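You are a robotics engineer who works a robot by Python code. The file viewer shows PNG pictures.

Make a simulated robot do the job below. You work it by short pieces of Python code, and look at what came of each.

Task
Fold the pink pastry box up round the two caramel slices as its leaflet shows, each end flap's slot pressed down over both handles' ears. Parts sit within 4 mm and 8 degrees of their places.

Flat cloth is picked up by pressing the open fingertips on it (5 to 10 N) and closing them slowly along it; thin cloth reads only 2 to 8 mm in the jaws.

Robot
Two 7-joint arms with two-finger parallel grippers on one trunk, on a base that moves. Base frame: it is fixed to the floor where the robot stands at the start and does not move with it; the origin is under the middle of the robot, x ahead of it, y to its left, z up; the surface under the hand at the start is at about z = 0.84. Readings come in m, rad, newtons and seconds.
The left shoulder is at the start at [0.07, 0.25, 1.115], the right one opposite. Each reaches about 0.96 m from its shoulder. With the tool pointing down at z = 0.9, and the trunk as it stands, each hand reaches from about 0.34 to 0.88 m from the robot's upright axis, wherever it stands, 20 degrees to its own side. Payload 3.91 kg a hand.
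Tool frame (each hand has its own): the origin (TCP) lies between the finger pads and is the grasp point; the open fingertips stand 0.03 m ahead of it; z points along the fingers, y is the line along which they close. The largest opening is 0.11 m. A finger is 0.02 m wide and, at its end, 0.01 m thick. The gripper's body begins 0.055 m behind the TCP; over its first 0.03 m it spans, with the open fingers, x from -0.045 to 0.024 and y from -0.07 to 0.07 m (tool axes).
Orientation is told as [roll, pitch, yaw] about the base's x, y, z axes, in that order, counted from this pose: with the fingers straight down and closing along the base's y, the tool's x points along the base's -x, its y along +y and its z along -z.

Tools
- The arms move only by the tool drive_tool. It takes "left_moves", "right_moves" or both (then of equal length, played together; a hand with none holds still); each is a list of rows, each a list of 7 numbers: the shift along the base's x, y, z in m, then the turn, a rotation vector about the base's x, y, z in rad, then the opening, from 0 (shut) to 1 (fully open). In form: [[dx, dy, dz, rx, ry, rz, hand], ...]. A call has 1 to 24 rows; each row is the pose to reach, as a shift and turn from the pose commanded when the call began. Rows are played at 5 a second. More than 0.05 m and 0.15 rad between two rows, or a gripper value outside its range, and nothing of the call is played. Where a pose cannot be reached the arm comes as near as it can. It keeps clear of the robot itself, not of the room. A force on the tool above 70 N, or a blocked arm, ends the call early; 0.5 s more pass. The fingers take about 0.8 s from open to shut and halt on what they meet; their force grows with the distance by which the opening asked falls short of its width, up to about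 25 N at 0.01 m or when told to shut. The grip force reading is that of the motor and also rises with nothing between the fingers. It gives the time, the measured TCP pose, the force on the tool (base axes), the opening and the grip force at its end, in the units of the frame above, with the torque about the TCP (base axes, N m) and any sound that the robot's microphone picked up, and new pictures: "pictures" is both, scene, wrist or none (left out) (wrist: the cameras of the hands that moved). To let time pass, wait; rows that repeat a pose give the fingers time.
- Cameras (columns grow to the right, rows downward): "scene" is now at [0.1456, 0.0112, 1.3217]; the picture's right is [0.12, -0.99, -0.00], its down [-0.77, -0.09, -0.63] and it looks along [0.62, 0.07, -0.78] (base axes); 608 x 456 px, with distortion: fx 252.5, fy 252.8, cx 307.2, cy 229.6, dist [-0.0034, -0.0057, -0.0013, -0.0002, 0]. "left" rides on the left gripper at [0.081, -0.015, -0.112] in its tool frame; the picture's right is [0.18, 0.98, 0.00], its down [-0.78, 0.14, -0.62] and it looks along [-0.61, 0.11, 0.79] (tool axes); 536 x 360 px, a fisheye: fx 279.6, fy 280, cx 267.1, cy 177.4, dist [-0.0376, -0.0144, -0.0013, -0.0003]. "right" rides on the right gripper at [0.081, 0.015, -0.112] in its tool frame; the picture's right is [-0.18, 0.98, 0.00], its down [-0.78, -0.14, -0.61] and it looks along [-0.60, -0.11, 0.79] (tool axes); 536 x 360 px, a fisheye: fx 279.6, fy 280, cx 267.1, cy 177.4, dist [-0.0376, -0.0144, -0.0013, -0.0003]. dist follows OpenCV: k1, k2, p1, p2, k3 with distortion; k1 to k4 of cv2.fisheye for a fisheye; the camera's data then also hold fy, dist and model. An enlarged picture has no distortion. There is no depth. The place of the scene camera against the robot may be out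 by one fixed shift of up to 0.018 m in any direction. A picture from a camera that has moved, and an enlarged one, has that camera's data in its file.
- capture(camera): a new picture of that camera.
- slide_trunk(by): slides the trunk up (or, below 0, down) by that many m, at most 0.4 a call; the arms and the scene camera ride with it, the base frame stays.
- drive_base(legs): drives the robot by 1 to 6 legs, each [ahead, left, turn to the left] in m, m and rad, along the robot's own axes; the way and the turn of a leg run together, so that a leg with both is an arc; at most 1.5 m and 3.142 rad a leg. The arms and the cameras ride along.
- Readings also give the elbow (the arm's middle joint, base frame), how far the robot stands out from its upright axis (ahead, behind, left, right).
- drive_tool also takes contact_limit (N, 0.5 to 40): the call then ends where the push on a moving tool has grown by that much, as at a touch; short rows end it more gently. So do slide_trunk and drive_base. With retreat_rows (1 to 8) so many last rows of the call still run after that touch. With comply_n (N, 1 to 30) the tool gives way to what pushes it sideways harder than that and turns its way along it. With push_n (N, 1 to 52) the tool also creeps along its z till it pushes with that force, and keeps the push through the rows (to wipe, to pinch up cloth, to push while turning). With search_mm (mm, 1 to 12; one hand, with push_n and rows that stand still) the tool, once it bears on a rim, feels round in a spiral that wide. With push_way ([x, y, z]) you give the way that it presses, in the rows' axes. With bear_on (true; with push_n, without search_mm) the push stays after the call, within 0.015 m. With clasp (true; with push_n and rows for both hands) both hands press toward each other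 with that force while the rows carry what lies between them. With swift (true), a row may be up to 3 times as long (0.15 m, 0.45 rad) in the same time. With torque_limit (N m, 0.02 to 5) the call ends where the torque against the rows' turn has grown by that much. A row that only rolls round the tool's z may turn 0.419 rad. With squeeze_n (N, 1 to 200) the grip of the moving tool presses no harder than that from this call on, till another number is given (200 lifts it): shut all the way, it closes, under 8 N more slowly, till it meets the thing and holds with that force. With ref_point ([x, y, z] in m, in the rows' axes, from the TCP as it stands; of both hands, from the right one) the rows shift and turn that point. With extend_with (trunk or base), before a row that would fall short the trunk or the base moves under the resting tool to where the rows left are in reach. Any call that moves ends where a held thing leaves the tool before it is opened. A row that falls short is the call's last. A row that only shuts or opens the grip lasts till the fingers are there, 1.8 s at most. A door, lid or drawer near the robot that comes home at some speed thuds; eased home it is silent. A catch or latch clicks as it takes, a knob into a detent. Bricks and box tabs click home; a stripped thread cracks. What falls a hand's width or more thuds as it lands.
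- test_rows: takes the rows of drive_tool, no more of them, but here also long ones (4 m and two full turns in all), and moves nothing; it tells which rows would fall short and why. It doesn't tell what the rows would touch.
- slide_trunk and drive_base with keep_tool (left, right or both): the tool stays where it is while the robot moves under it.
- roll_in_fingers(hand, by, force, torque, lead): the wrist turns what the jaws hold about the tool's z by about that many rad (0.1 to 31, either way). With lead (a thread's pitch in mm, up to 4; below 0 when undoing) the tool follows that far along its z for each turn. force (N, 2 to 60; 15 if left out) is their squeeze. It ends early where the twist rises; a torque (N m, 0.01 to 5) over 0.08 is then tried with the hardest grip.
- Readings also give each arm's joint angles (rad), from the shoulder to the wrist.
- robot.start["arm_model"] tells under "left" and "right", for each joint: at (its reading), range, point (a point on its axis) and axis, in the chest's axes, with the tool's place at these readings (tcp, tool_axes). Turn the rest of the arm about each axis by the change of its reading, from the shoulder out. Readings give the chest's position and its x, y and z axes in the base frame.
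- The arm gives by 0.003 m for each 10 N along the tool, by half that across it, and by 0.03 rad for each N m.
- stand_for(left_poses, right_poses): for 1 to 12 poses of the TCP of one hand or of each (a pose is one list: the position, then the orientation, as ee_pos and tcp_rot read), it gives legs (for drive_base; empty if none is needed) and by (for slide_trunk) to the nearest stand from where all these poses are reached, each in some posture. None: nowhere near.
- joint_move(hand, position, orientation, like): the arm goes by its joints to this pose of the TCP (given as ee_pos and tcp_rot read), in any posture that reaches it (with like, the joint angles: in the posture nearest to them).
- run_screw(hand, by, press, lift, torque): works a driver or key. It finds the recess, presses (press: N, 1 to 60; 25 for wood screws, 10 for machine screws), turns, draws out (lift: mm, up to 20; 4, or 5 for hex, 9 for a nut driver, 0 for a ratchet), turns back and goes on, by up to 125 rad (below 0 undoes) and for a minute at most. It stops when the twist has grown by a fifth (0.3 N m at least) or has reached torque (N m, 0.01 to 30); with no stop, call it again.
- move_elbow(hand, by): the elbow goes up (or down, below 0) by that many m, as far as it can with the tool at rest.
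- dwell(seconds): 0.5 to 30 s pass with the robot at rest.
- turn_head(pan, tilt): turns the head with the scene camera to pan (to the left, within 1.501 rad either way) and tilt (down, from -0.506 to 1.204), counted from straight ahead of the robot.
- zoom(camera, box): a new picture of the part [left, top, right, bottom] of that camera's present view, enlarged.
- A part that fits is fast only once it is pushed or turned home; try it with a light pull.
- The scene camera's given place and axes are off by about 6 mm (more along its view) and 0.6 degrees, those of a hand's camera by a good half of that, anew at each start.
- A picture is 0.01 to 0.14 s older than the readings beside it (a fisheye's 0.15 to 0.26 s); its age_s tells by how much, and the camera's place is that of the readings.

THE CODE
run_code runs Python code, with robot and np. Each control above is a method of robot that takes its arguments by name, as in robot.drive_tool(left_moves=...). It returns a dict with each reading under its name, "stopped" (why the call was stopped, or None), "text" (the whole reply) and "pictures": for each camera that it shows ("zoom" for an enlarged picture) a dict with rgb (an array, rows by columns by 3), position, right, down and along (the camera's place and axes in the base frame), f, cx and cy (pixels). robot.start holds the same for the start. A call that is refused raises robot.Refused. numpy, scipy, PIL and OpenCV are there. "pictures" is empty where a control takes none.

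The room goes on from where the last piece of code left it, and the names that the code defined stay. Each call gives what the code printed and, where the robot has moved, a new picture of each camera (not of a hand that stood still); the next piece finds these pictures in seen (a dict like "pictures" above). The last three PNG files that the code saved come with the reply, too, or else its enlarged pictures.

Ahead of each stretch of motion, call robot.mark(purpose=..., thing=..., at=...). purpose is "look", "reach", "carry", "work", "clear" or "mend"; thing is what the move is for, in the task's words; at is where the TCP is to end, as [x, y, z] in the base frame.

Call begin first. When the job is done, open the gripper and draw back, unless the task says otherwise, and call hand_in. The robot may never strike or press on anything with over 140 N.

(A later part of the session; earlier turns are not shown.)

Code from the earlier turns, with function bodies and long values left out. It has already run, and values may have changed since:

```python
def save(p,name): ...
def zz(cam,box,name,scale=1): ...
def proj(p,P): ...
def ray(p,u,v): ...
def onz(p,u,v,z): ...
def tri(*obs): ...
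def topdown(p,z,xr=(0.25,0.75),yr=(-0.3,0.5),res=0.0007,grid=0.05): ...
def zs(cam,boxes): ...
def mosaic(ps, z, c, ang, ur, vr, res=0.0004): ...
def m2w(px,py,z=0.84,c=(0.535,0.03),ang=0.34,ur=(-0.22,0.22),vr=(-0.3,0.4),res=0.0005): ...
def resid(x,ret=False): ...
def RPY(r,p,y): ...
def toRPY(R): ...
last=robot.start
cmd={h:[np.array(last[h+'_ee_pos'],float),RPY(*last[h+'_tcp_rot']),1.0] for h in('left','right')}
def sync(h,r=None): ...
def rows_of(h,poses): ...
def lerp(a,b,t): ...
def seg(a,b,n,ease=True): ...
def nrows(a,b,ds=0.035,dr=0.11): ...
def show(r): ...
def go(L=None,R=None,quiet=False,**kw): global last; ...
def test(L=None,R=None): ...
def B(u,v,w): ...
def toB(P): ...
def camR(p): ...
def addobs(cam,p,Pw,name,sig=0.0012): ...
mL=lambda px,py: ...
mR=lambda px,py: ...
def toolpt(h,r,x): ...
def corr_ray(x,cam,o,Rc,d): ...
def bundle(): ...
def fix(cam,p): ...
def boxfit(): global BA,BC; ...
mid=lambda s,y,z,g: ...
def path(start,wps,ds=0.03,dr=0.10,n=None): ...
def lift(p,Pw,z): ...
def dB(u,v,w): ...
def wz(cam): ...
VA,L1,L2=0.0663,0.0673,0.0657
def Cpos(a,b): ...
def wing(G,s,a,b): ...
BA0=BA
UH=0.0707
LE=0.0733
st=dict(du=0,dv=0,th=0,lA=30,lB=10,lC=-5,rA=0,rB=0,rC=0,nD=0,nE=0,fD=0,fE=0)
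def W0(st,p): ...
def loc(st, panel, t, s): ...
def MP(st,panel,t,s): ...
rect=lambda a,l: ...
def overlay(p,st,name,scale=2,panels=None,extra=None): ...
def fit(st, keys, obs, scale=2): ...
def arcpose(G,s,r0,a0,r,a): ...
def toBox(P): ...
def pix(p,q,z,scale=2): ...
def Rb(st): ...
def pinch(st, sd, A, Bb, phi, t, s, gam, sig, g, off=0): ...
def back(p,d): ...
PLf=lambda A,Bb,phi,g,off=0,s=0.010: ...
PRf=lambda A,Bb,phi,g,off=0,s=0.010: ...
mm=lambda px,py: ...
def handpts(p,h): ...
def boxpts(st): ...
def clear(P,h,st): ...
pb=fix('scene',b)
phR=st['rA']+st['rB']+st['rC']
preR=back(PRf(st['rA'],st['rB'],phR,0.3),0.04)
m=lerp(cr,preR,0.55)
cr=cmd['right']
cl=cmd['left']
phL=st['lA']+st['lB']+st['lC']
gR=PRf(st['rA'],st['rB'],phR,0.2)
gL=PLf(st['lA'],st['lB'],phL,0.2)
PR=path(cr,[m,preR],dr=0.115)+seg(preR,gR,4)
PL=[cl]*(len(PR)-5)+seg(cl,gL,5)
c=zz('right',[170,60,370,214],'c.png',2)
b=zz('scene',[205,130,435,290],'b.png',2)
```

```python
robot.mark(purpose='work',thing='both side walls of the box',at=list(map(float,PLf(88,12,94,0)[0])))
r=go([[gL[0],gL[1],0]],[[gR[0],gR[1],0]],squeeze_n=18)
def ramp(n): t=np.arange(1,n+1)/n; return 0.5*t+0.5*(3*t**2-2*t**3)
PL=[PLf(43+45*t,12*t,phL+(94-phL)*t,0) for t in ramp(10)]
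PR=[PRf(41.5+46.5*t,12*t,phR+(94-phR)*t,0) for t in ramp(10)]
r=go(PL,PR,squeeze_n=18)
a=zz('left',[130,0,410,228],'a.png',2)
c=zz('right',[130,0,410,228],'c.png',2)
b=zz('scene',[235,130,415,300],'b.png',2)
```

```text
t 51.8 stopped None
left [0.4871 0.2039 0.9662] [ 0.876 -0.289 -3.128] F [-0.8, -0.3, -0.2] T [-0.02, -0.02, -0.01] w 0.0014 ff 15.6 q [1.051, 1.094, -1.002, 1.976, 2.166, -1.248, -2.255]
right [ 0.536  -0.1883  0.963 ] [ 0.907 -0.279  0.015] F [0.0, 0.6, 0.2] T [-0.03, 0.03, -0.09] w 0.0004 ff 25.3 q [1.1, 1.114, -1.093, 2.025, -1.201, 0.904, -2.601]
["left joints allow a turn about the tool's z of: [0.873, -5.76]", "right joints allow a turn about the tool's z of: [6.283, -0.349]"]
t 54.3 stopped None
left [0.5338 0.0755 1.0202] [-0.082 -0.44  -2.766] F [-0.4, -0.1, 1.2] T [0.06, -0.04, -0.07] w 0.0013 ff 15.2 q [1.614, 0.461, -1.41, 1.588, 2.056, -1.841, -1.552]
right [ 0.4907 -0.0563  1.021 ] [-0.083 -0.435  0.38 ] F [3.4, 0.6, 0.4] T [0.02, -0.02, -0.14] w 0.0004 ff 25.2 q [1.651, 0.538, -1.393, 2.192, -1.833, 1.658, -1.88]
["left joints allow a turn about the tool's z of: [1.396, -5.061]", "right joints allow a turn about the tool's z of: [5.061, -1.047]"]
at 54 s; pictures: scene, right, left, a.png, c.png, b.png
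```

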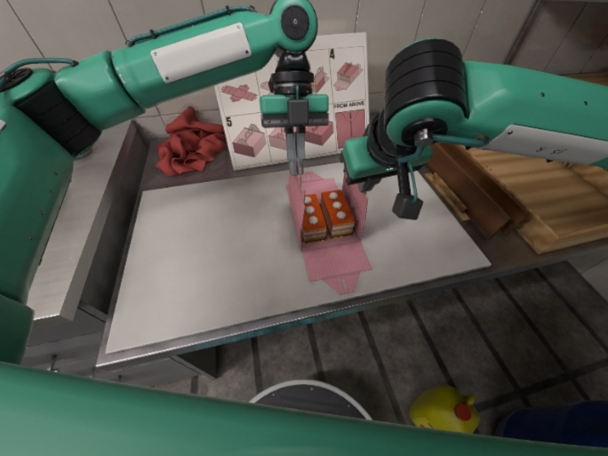

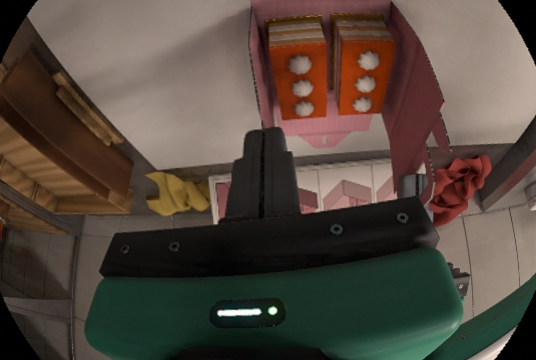

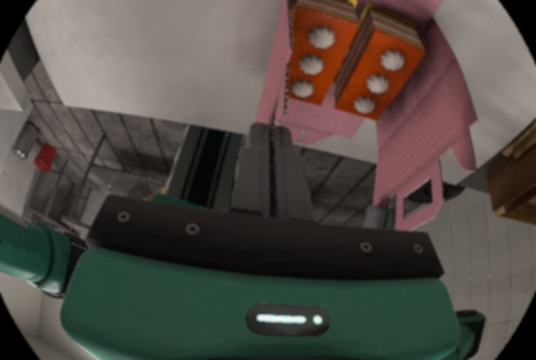

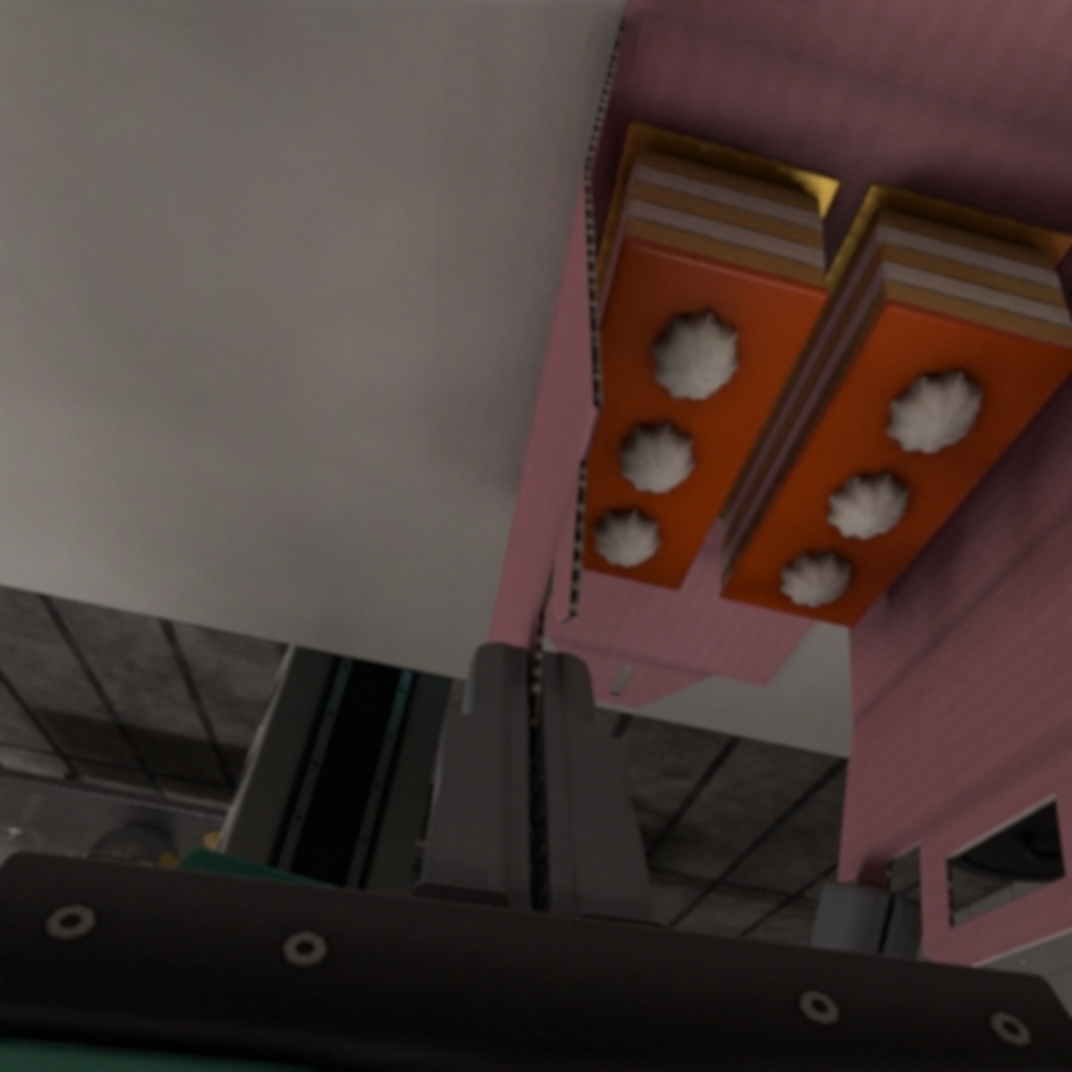

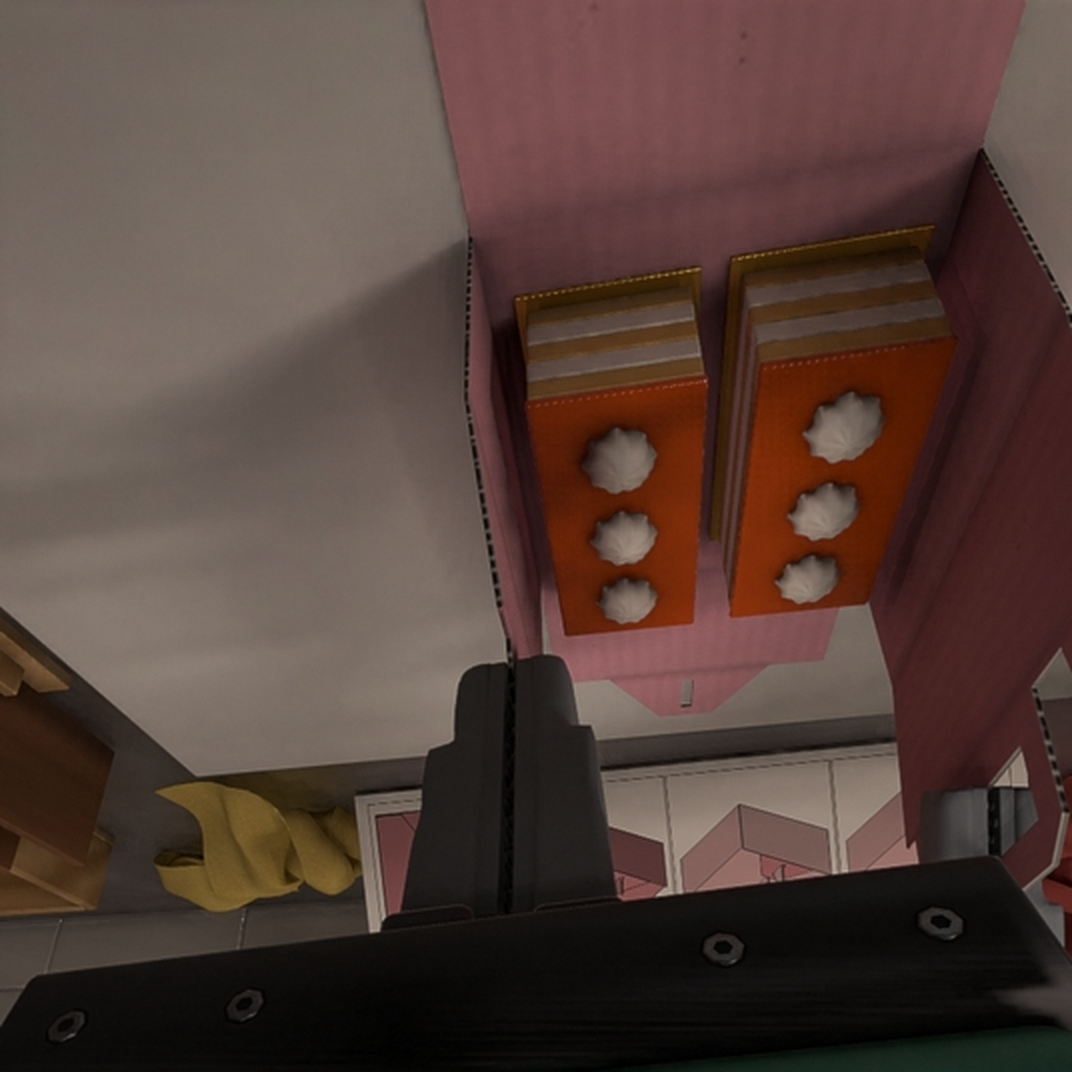

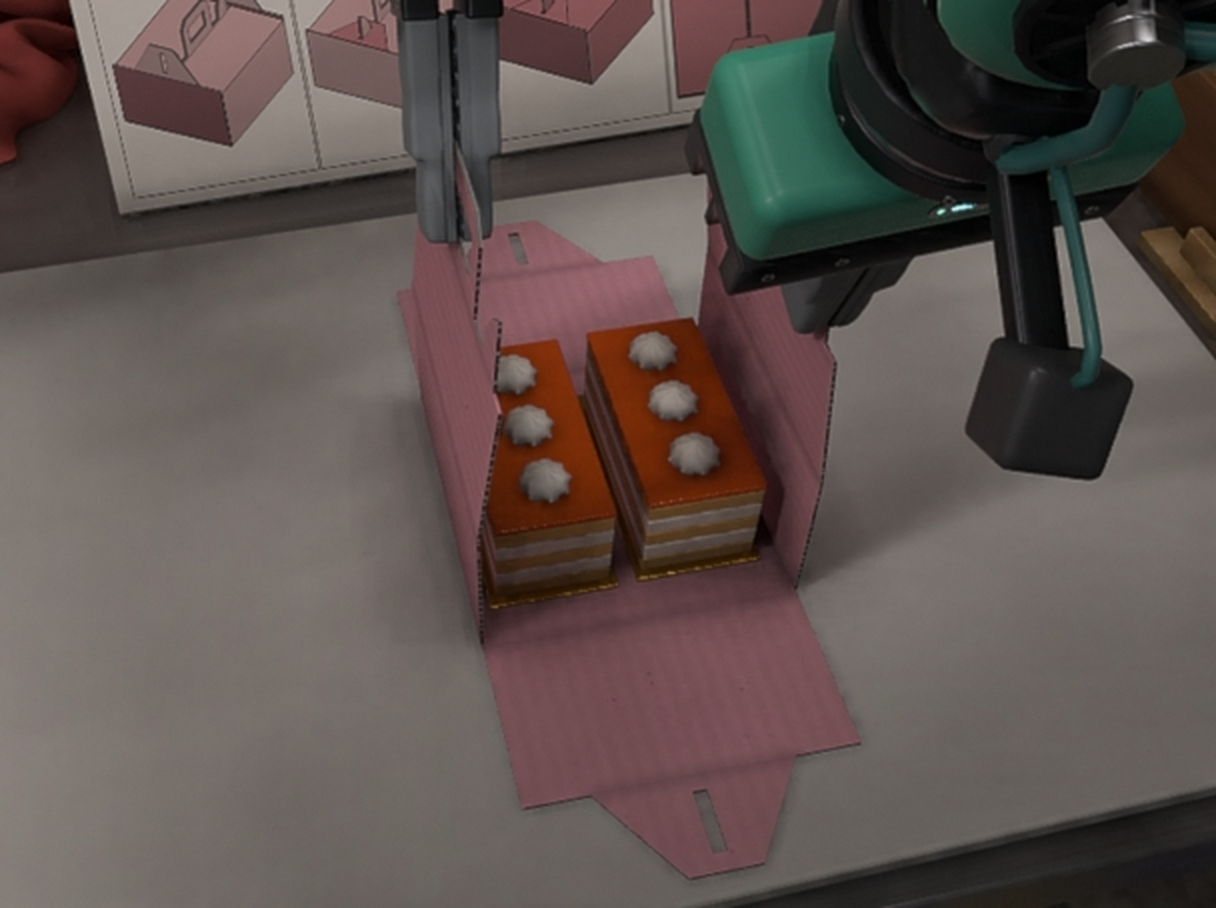

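```python
T_=ramp(12)
PL=[PLf(88-7*t,12+87*t,94-16*t,0) for t in T_]
PR=[PRf(88-7*t,12+87*t,94-9*t,0) for t in T_]
test(PL,PR)
robot.mark(purpose='work',thing='both roof halves of the box',at=list(map(float,PL[-1][0])))
r=go(PL,PR,squeeze_n=18)
a=zz('left',[130,0,410,228],'a.png',2)
c=zz('right',[130,0,410,228],'c.png',2)
b=zz('scene',[255,140,395,300],'b.png',2)
```

```text
every row is in reach
t 57.2 stopped None
left [0.5441 0.0411 0.9532] [ 0.231 -0.428 -2.898] F [-4.9, -1.7, 0.2] T [0.01, 0.09, -0.06] w 0.0015 ff 15.1 q [1.459, 0.499, -1.374, 1.644, 1.936, -1.559, -1.688]
right [ 0.4752 -0.0176  0.9551] [ 0.091 -0.438  0.308] F [4.1, 1.7, 1.2] T [0.02, -0.19, -0.12] w 0.0004 ff 24.9 q [1.503, 0.504, -1.438, 2.213, -1.974, 1.513, -1.777]
["left joints allow a turn about the tool's z of: [1.222, -5.236]", "right joints allow a turn about the tool's z of: [5.061, -1.222]"]
at 57 s; pictures: scene, right, left, a.png, c.png, b.png
```

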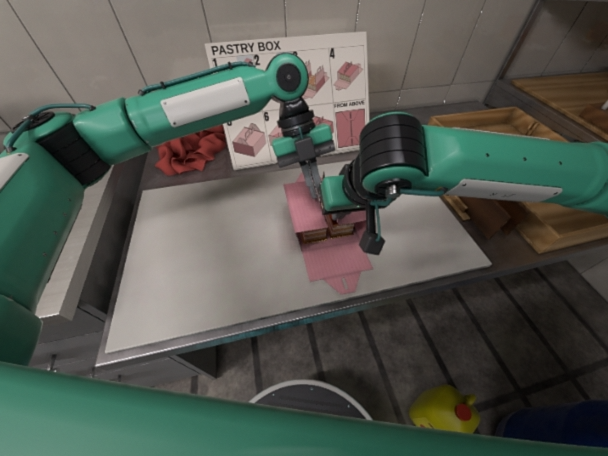

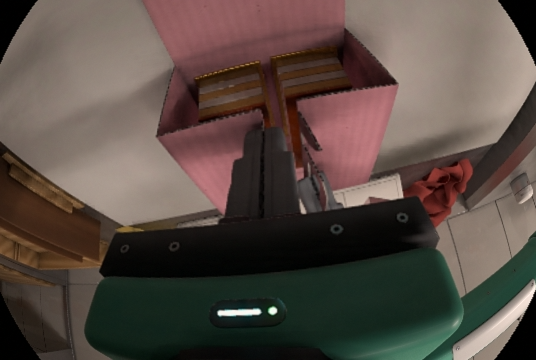

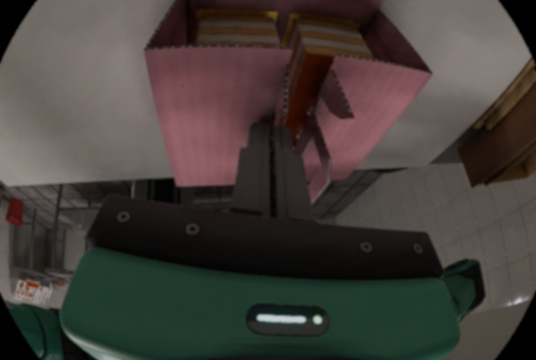

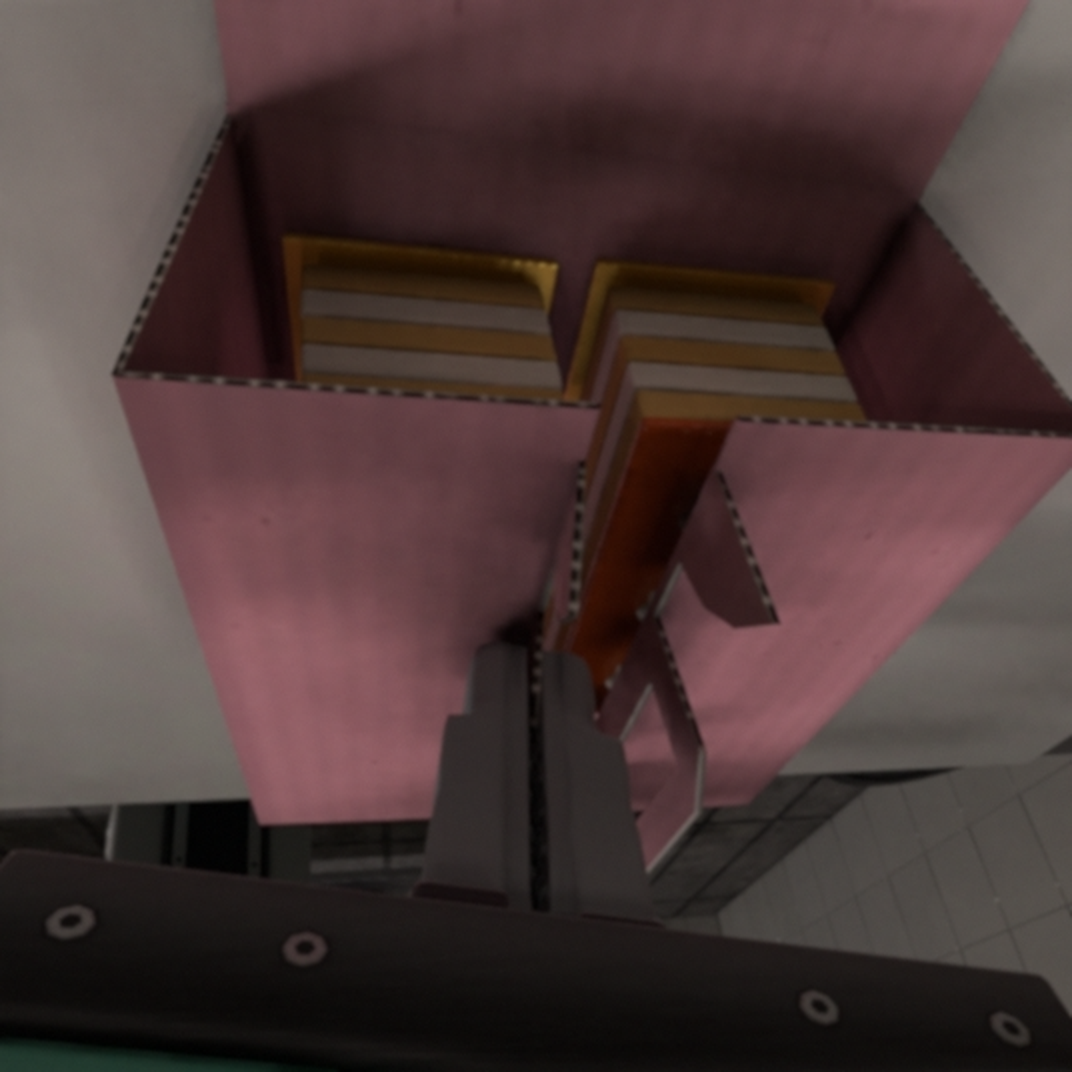

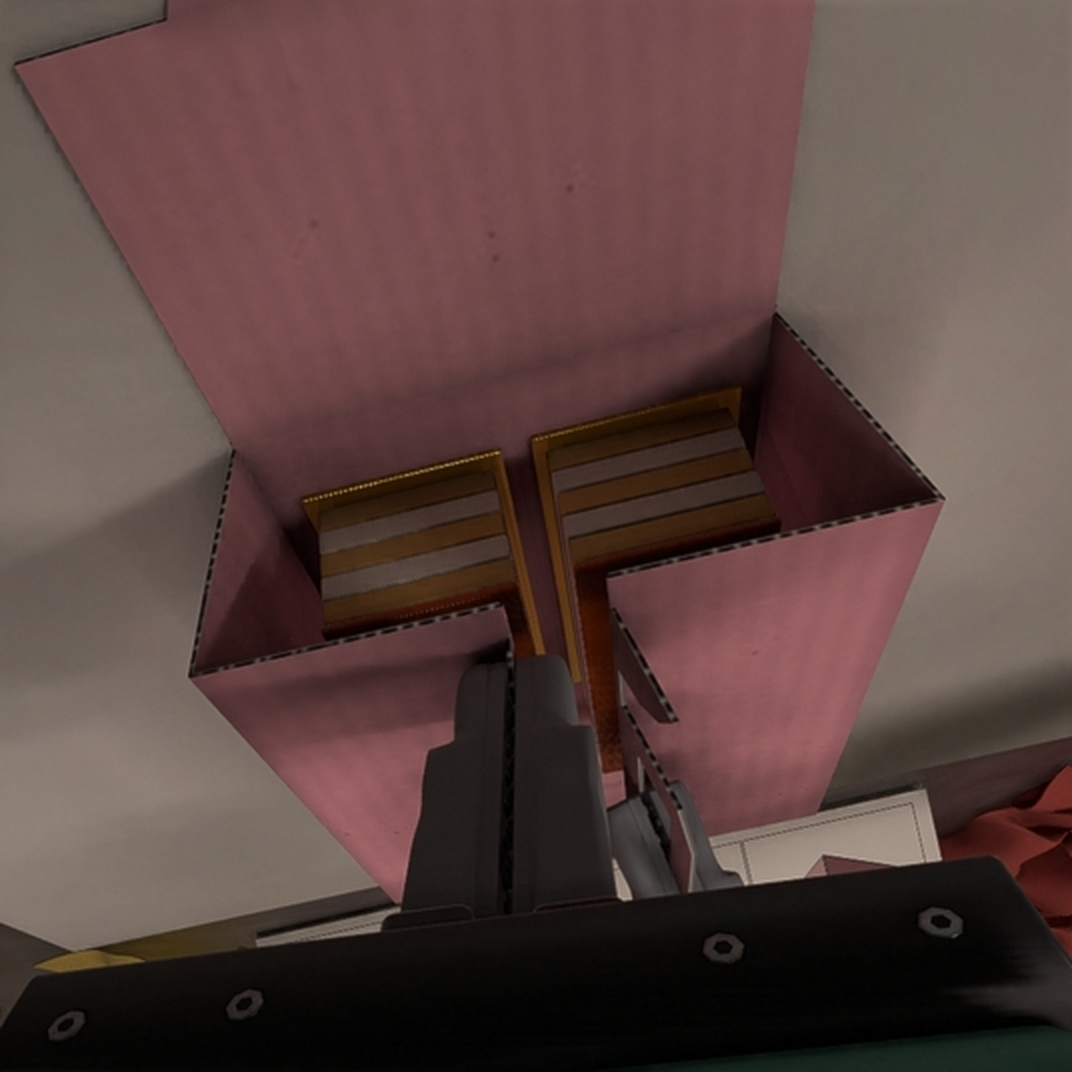

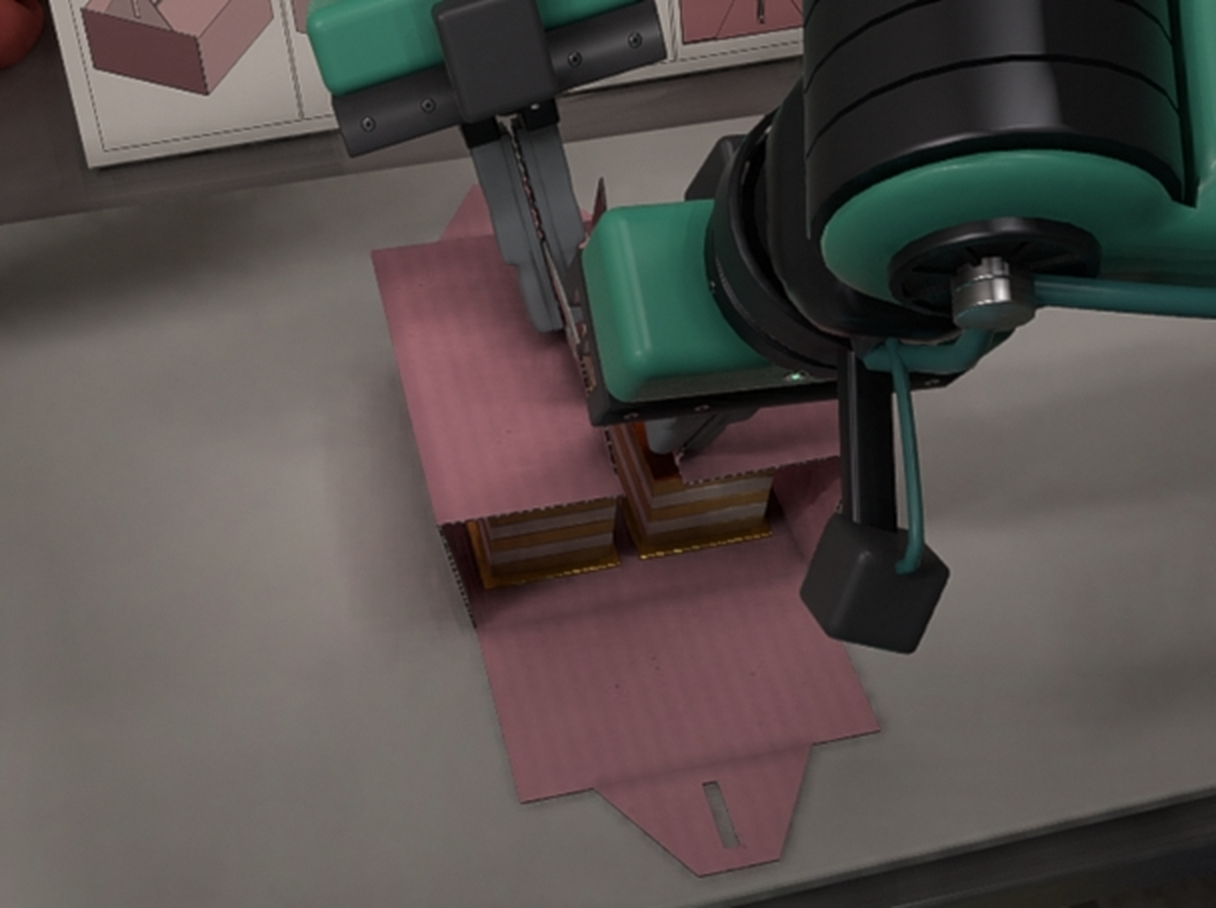

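```python
pb=fix('scene',b);pa=fix('left',a);pc=fix('right',c)
st.update(lA=81,lB=99,lC=-102,rA=81,rB=99,rC=-95)
oa=[(pa,(230,116),'F',UH,VA),(pa,(116,375),'lA',UH,L1),(pa,(602,406),'lB',UH,L2),(pa,(918,203),'F',UH,-VA),(pa,(736,418),'rB',UH,L2),(pa,(575,615),'lC',0.06,0.0297),(pa,(778,622),'rC',0.06,0.0297),(pa,(260,826),'lA',-UH,L1)]
oc=[(pc,(234,447),'F',-UH,-VA),(pc,(191,677),'rA',-UH,L1),(pc,(503,603),'rB',-UH,L2),(pc,(777,311),'F',-UH,VA),(pc,(944,499),'lA',-UH,L1),(pc,(608,574),'lB',-UH,L2),(pc,(676,720),'lC',-0.06,0.0297),(pc,(15,64),'nD',-0.066,LE)]
ob=[(pb,(522,802),'nD',0.066,LE),(pb,(879,730),'nD',-0.066,LE),(pb,(475,626),'F',-UH,VA),(pb,(440,526),'lA',-UH,L1),(pb,(372,253),'lA',UH,L1),(pb,(620,496),'lB',-UH,L2),(pb,(683,482),'rB',-UH,L2)]
K=['du','dv','th','lA','lB','lC','rA','rB','rC']
for o in(oa,oc,ob): s2=dict(st);fit(s2,K,o)
fit(st,K,oa+oc+ob)
for h in('left','right'): print(h,toBox(toolpt(h,last,[0,0,0.03])).round(4),toBox(cmd[h][0]+0.03*cmd[h][1][:,2]).round(4))
print(Cpos(st['lA'],st['lB']),Cpos(st['rA'],st['rB']))
```

```text
{'du': -0.0013, 'dv': -0.0147, 'th': -1.3, 'lA': 79.6, 'lB': 99.8, 'lC': -102.8, 'rA': 84.1, 'rB': 95.2, 'rC': -95.8} res [-2  2 -3  0  3  1  2  1  0  0  0 -2  0  0  0  4]
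{'du': 0.0019, 'dv': -0.0111, 'th': -1.1, 'lA': 81.3, 'lB': 100.7, 'lC': -105.4, 'rA': 82.8, 'rB': 98.6, 'rC': -95.0} res [-1  5 -2  6  3 -1  8  1  6  5 -3  2  0 -1 -5 -2]
{'du': 0.0014, 'dv': -0.0126, 'th': -1.1, 'lA': 79.1, 'lB': 102.2, 'lC': -102.0, 'rA': 84.0, 'rB': 95.8, 'rC': -95.0} res [-2 -1  1 -1  1  2 -3  0 -1 -2  4  1  0  0]
{'du': 0.0, 'dv': -0.0128, 'th': -1.5, 'lA': 80.9, 'lB': 98.5, 'lC': -103.3, 'rA': 83.9, 'rB': 94.5, 'rC': -96.2} res [-14 -10  -9 -10   4  -6  -2  -6  -4  -3  -1  -7   0  -1  -3   2 -11  -2
  -8   0   4   6   3  -4   4   0  -5   7   0   7 -21 -20  -3   2   2   4
   1   4   3   0   6  -2  11  -2   1   0]
left [0.0101 0.0152 0.0758] [0.0116 0.0157 0.0763]
right [-0.0488 -0.0096  0.0772] [-0.0481 -0.0103  0.0764]
[0.01128128 0.06717555] [0.00772197 0.06869056]
at 57 s; pictures: none, as the robot has not moved
```

```python
st.update(du=0.0007,dv=-0.0125,th=-1.1)
def PLo(A,Bb,phi,w,s=0.010): return PLf(A,Bb,phi,w/0.11,w/2,s)
PL=[PLo(81,92,78,0),PLo(80,80,77,0),PLo(79,69,76,0),PLo(78,64,75,0),
    PLo(78,63,75,0.012),PLo(78,63,75,0.028),PLo(78,63,75,0.044),PLo(78,65,76,0.056),
    PLo(79,72,79,0.058),PLo(80,80,83,0.052),PLo(80.5,88,86,0.044),PLo(81,95,89,0.035),PLo(81,98,90,0.029),PLo(81,99,90,0.027),PLo(81,99,90,0.027)]
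for p in PL:
    H=np.array([toBox(q) for q in handpts(p,'left')]);f=H[:20];inner=f[:10] if f[:10,1].mean()<f[10:,1].mean() else f[10:]
    tipm=inner[np.argsort(inner[:,2])[:2]];print(round(p[2]*110),tipm[:,1].round(3),tipm[:,2].round(3))
test(L=PL)
```

```text
0 [0.013 0.003] [0.08  0.082]
0 [0.018 0.008] [0.094 0.097]
0 [0.025 0.015] [0.106 0.109]
0 [0.03 0.02] [0.112 0.114]
12 [0.019 0.009] [0.116 0.118]
28 [ 0.004 -0.006] [0.12  0.123]
44 [-0.012 -0.021] [0.124 0.127]
56 [-0.025 -0.035] [0.125 0.127]
58 [-0.034 -0.044] [0.115 0.117]
52 [-0.035 -0.045] [0.101 0.102]
44 [-0.03 -0.04] [0.088 0.089]
35 [-0.024 -0.034] [0.077 0.078]
29 [-0.028 -0.018] [0.073 0.073]
27 [-0.026 -0.016] [0.072 0.072]
27 [-0.026 -0.016] [0.072 0.072]
every row is in reach
at 57 s; pictures: scene
```

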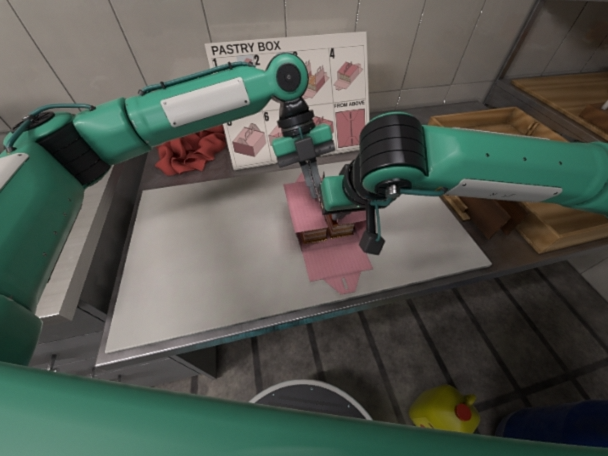

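```python
robot.mark(purpose='work',thing='both handles of the box',at=list(map(float,PL[-1][0])))
r=go(L=PL[:8],squeeze_n=18)
a=zz('left',[130,0,410,228],'a.png',2)
c=zz('right',[130,0,410,228],'c.png',2)
b=zz('scene',[255,140,395,300],'b.png',2)
```

```text
t 59.2 stopped None
left [0.5487 0.0326 0.9993] [ 0.267 -0.421 -2.914] F [-0.1, -0.6, 0.2] T [0.01, 0.01, -0.02] w 0.0565 ff 0.1 q [1.497, 0.475, -1.319, 1.621, 1.967, -1.592, -1.672]
right [ 0.4737 -0.0182  0.9543] [ 0.093 -0.433  0.308] F [0.1, 0.0, 0.5] T [0.04, -0.17, -0.04] w 0.0003 ff 24.3 q [1.494, 0.506, -1.445, 2.215, -1.983, 1.508, -1.777]
["left joints allow a turn about the tool's z of: [1.396, -5.236]"]
at 59 s; pictures: scene, left, a.png, c.png, b.png
```

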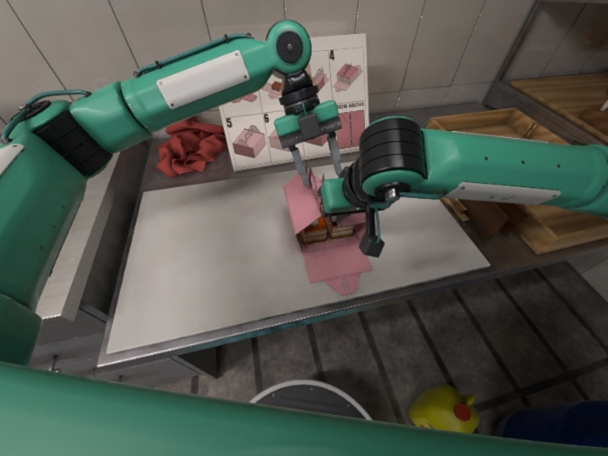

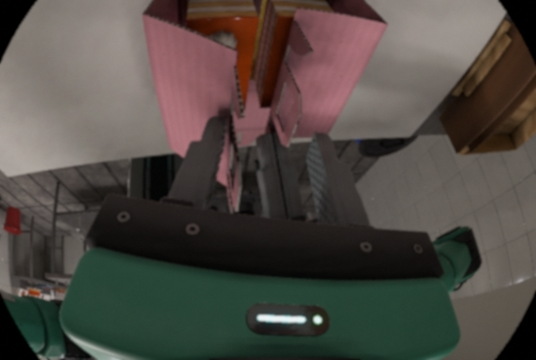

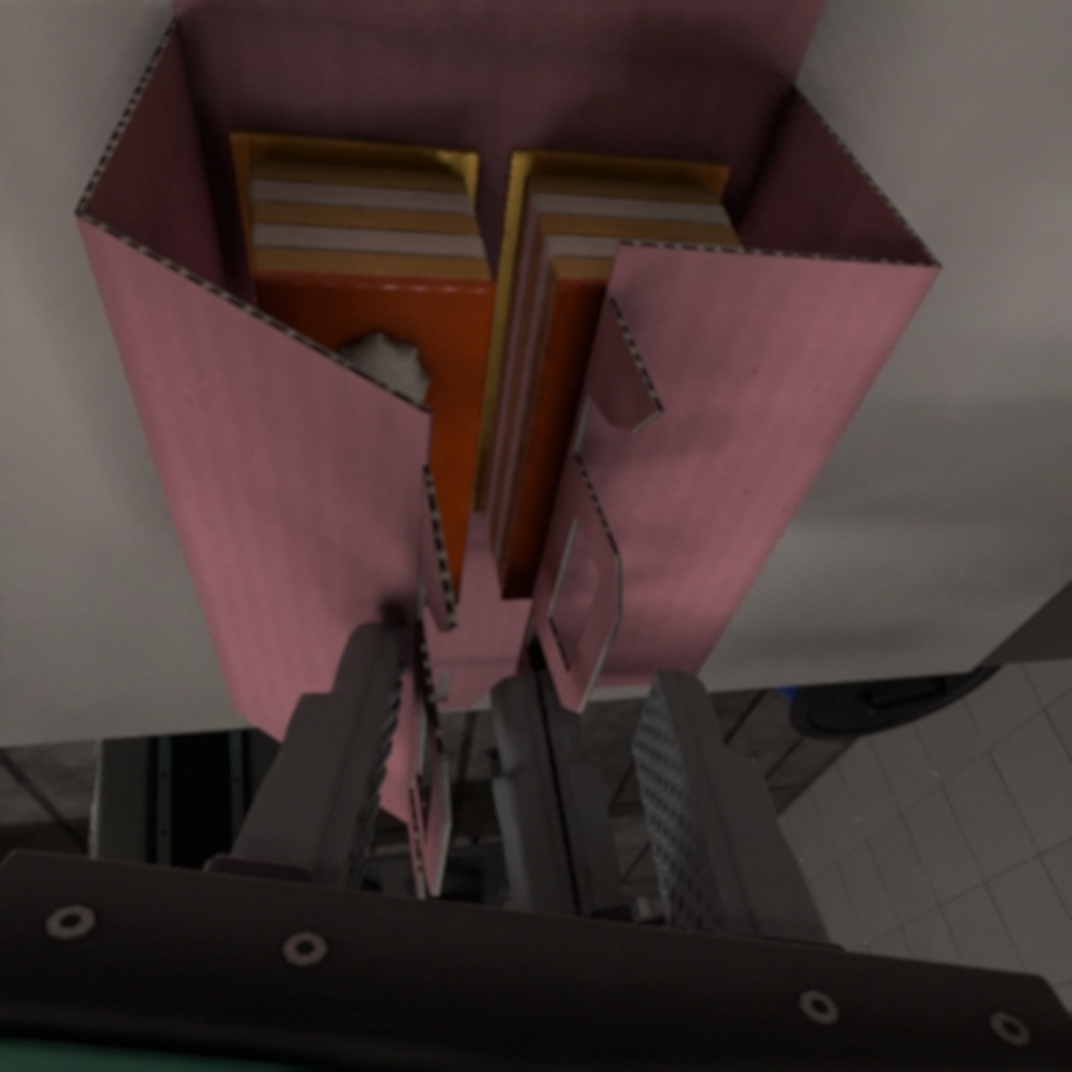

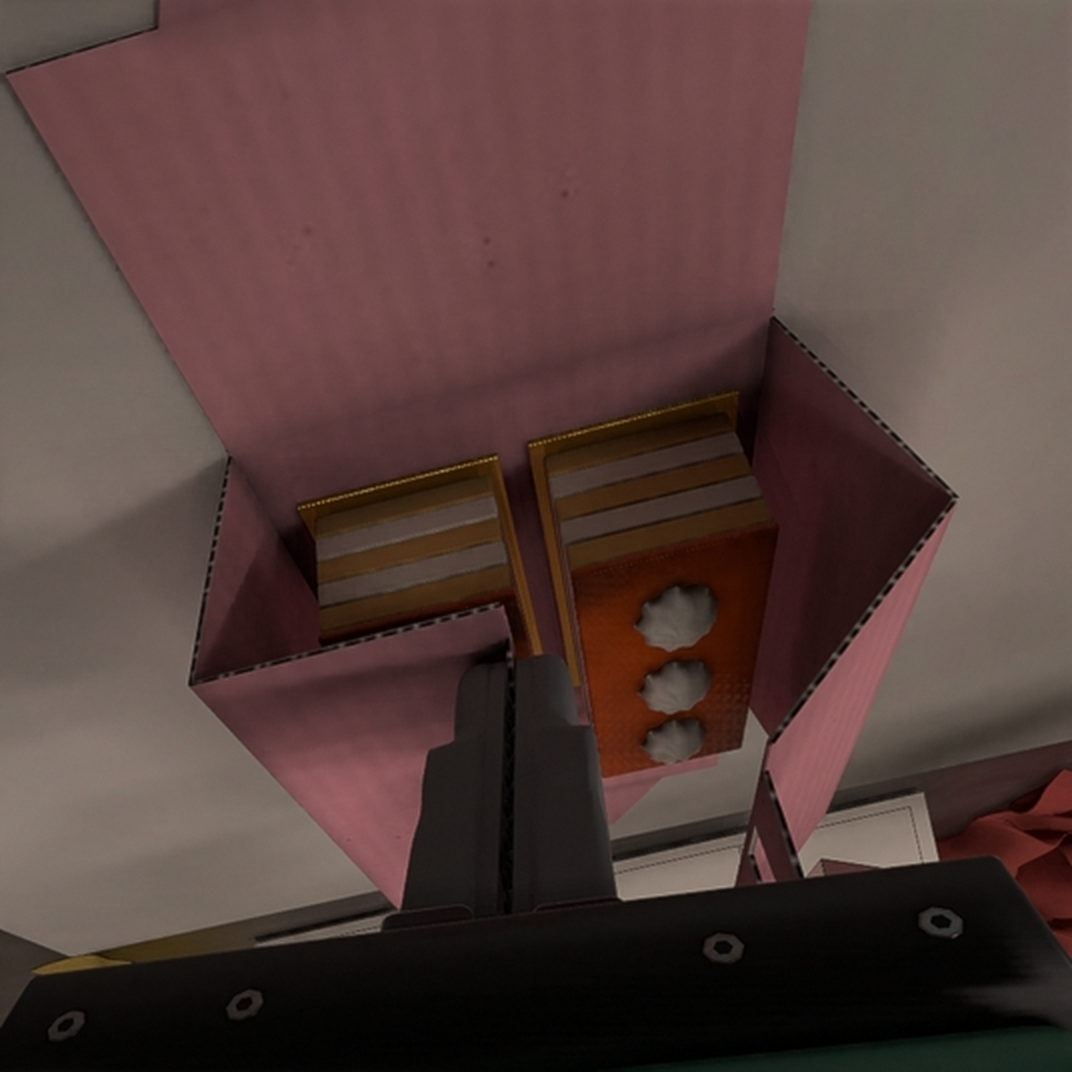

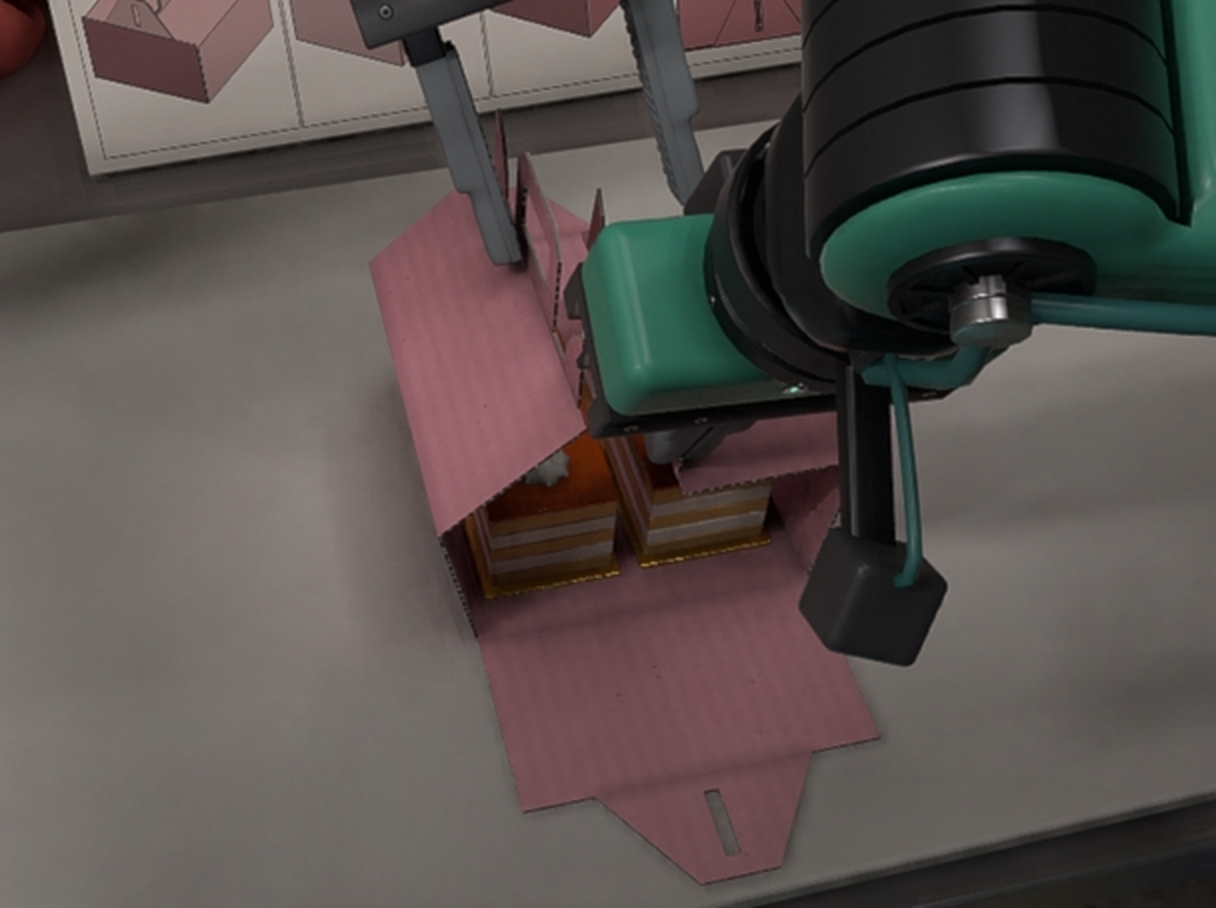

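```python
r=go(L=PL[8:],squeeze_n=18)
a=zz('left',[130,0,410,228],'a.png',2)
c=zz('right',[130,0,410,228],'c.png',2)
```

```text
t 60.7 stopped None
left [0.5509 0.0183 0.9537] [-1.000e-03 -4.360e-01 -2.804e+00] F [-0.3, 0.5, 1.8] T [0.04, 0.0, -0.03] w 0.0268 ff 0.5 q [1.504, 0.358, -1.436, 1.503, 1.937, -1.707, -1.614]
right [ 0.4737 -0.018   0.9543] [ 0.094 -0.433  0.311] F [-0.3, -0.5, 0.2] T [0.01, -0.21, -0.04] w 0.0003 ff 25.1 q [1.492, 0.506, -1.447, 2.215, -1.984, 1.506, -1.777]
["left joints allow a turn about the tool's z of: [1.396, -5.061]"]
at 61 s; pictures: scene, left, a.png, c.png
```

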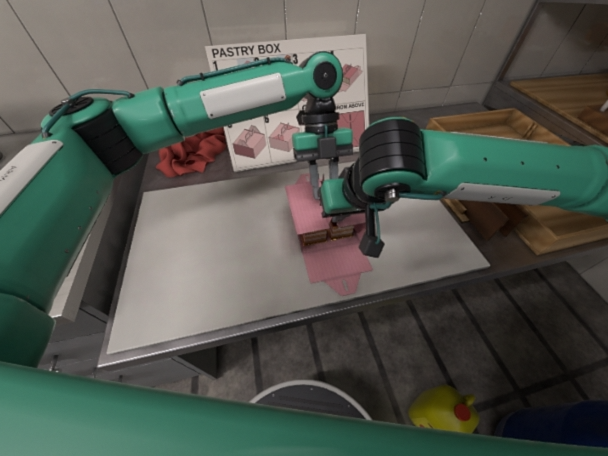

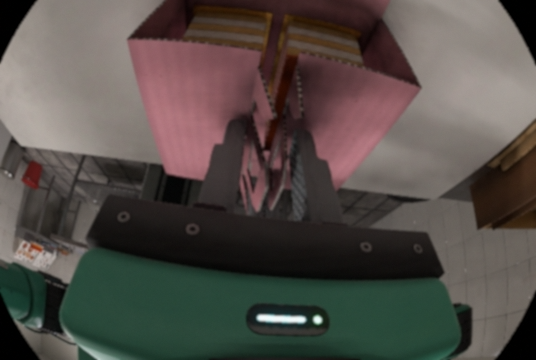

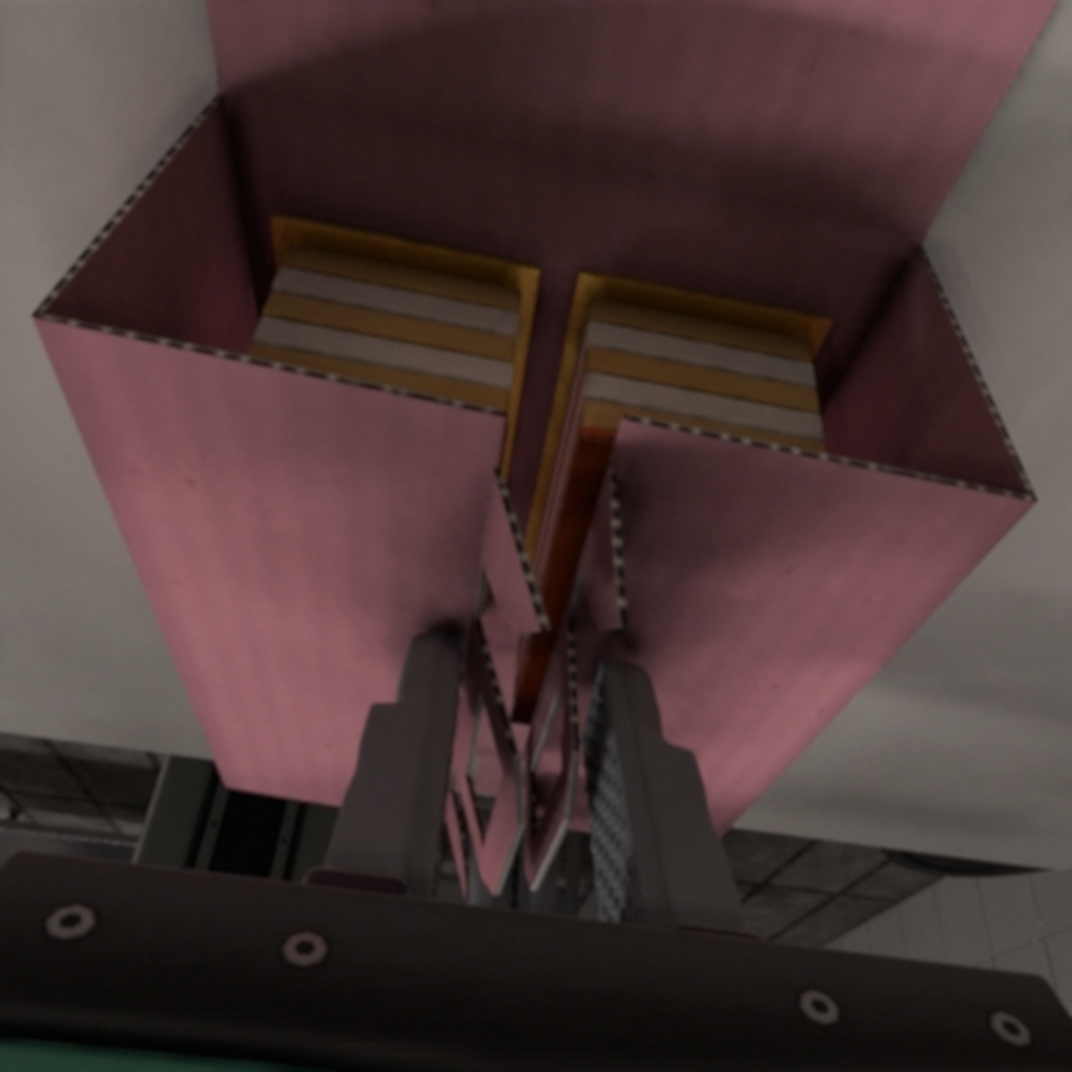

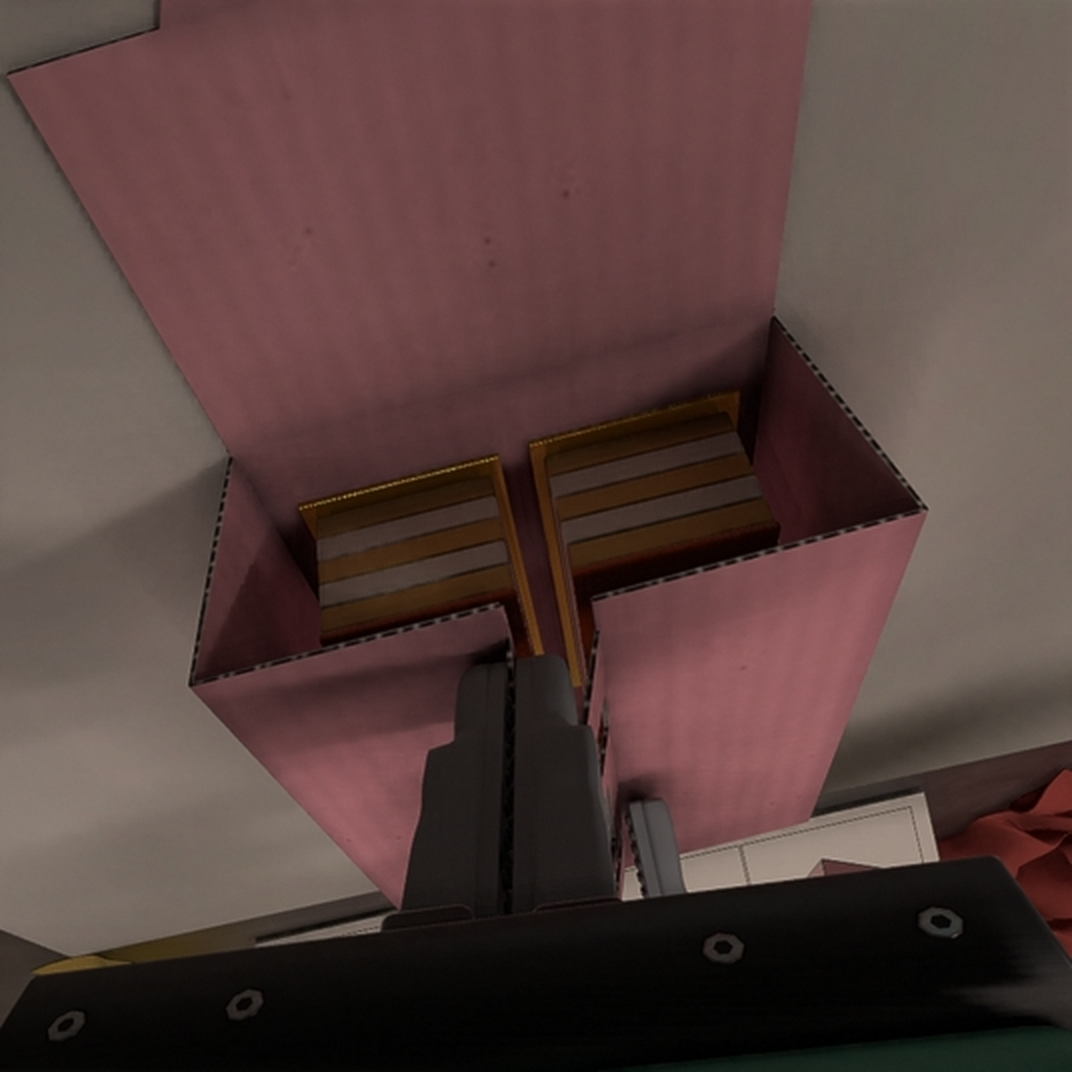

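```python
pa=fix('left',a)
oa=[(pa,(220,95),'F',UH,VA),(pa,(36,316),'lA',UH,L1),(pa,(506,415),'lB',UH,L2),(pa,(921,246),'F',UH,-VA),(pa,(1036,498),'rA',UH,L1),(pa,(621,418),'rB',UH,L2),(pa,(547,630),'lC',0.06,0.0297),(pa,(624,628),'rC',0.06,0.0297),(pa,(223,790),'lA',-UH,L1)]
sl=dict(st);fit(sl,K,oa);overlay(pa,sl,'a.png')
def toS(s,P):
    a_=BA0+np.radians(s['th']);d=np.array(P)-W0(s,[0,0,0]);return np.array([d[0]*np.cos(a_)+d[1]*np.sin(a_),-d[0]*np.sin(a_)+d[1]*np.cos(a_),d[2]])
print(Cpos(sl['lA'],sl['lB']),Cpos(sl['rA'],sl['rB']))
print(toS(sl,toolpt('left',last,[0,0,0.03])),toS(sl,cmd['left'][0]+0.03*cmd['left'][1][:,2]))
def tippix(p,h,q,z=0.03):
    Rt=RPY(*last[h+'_tcp_rot']);tp=np.array(last[h+'_ee_pos']);o,d=ray(p,q[0]/2-.5,q[1]/2-.5);ot=Rt.T@(o-tp);dt=Rt.T@d;x=ot+dt*(z-ot[2])/dt[2];return x,tp+Rt@x
for q in[(467,632),(607,658)]:
    x,P=tippix(pa,'left',q);print(x.round(4),toS(sl,P).round(4))
print(Rb(sl).T@RPY(*last['left_tcp_rot']))
```

```text
{'du': -0.0019, 'dv': -0.014, 'th': -0.8, 'lA': 83.0, 'lB': 94.1, 'lC': -68.7, 'rA': 83.9, 'rB': 96.6, 'rC': -97.5} res [-1  2 -2 -3  1  1  0  1 -1  0  1  1  0 -1  0 -1  4 -1]
[0.00890803 0.07018877] [0.00778707 0.06633955]
[ 0.01097704 -0.00174897  0.07566718] [ 0.01255481 -0.00090293  0.07647143]
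[ 0.0123 -0.0123  0.03  ] [0.0223 0.0105 0.0705]
[0.0115 0.0162 0.03  ] [ 0.0213 -0.018   0.0708]
[[ 9.06418946e-01 -8.45340885e-03 -4.22295199e-01]
 [-7.27978457e-03 -9.99963858e-01  4.39164044e-03]
 [-4.22317061e-01 -9.06448027e-04 -9.06447725e-01]]
at 61 s; pictures: a.png
```

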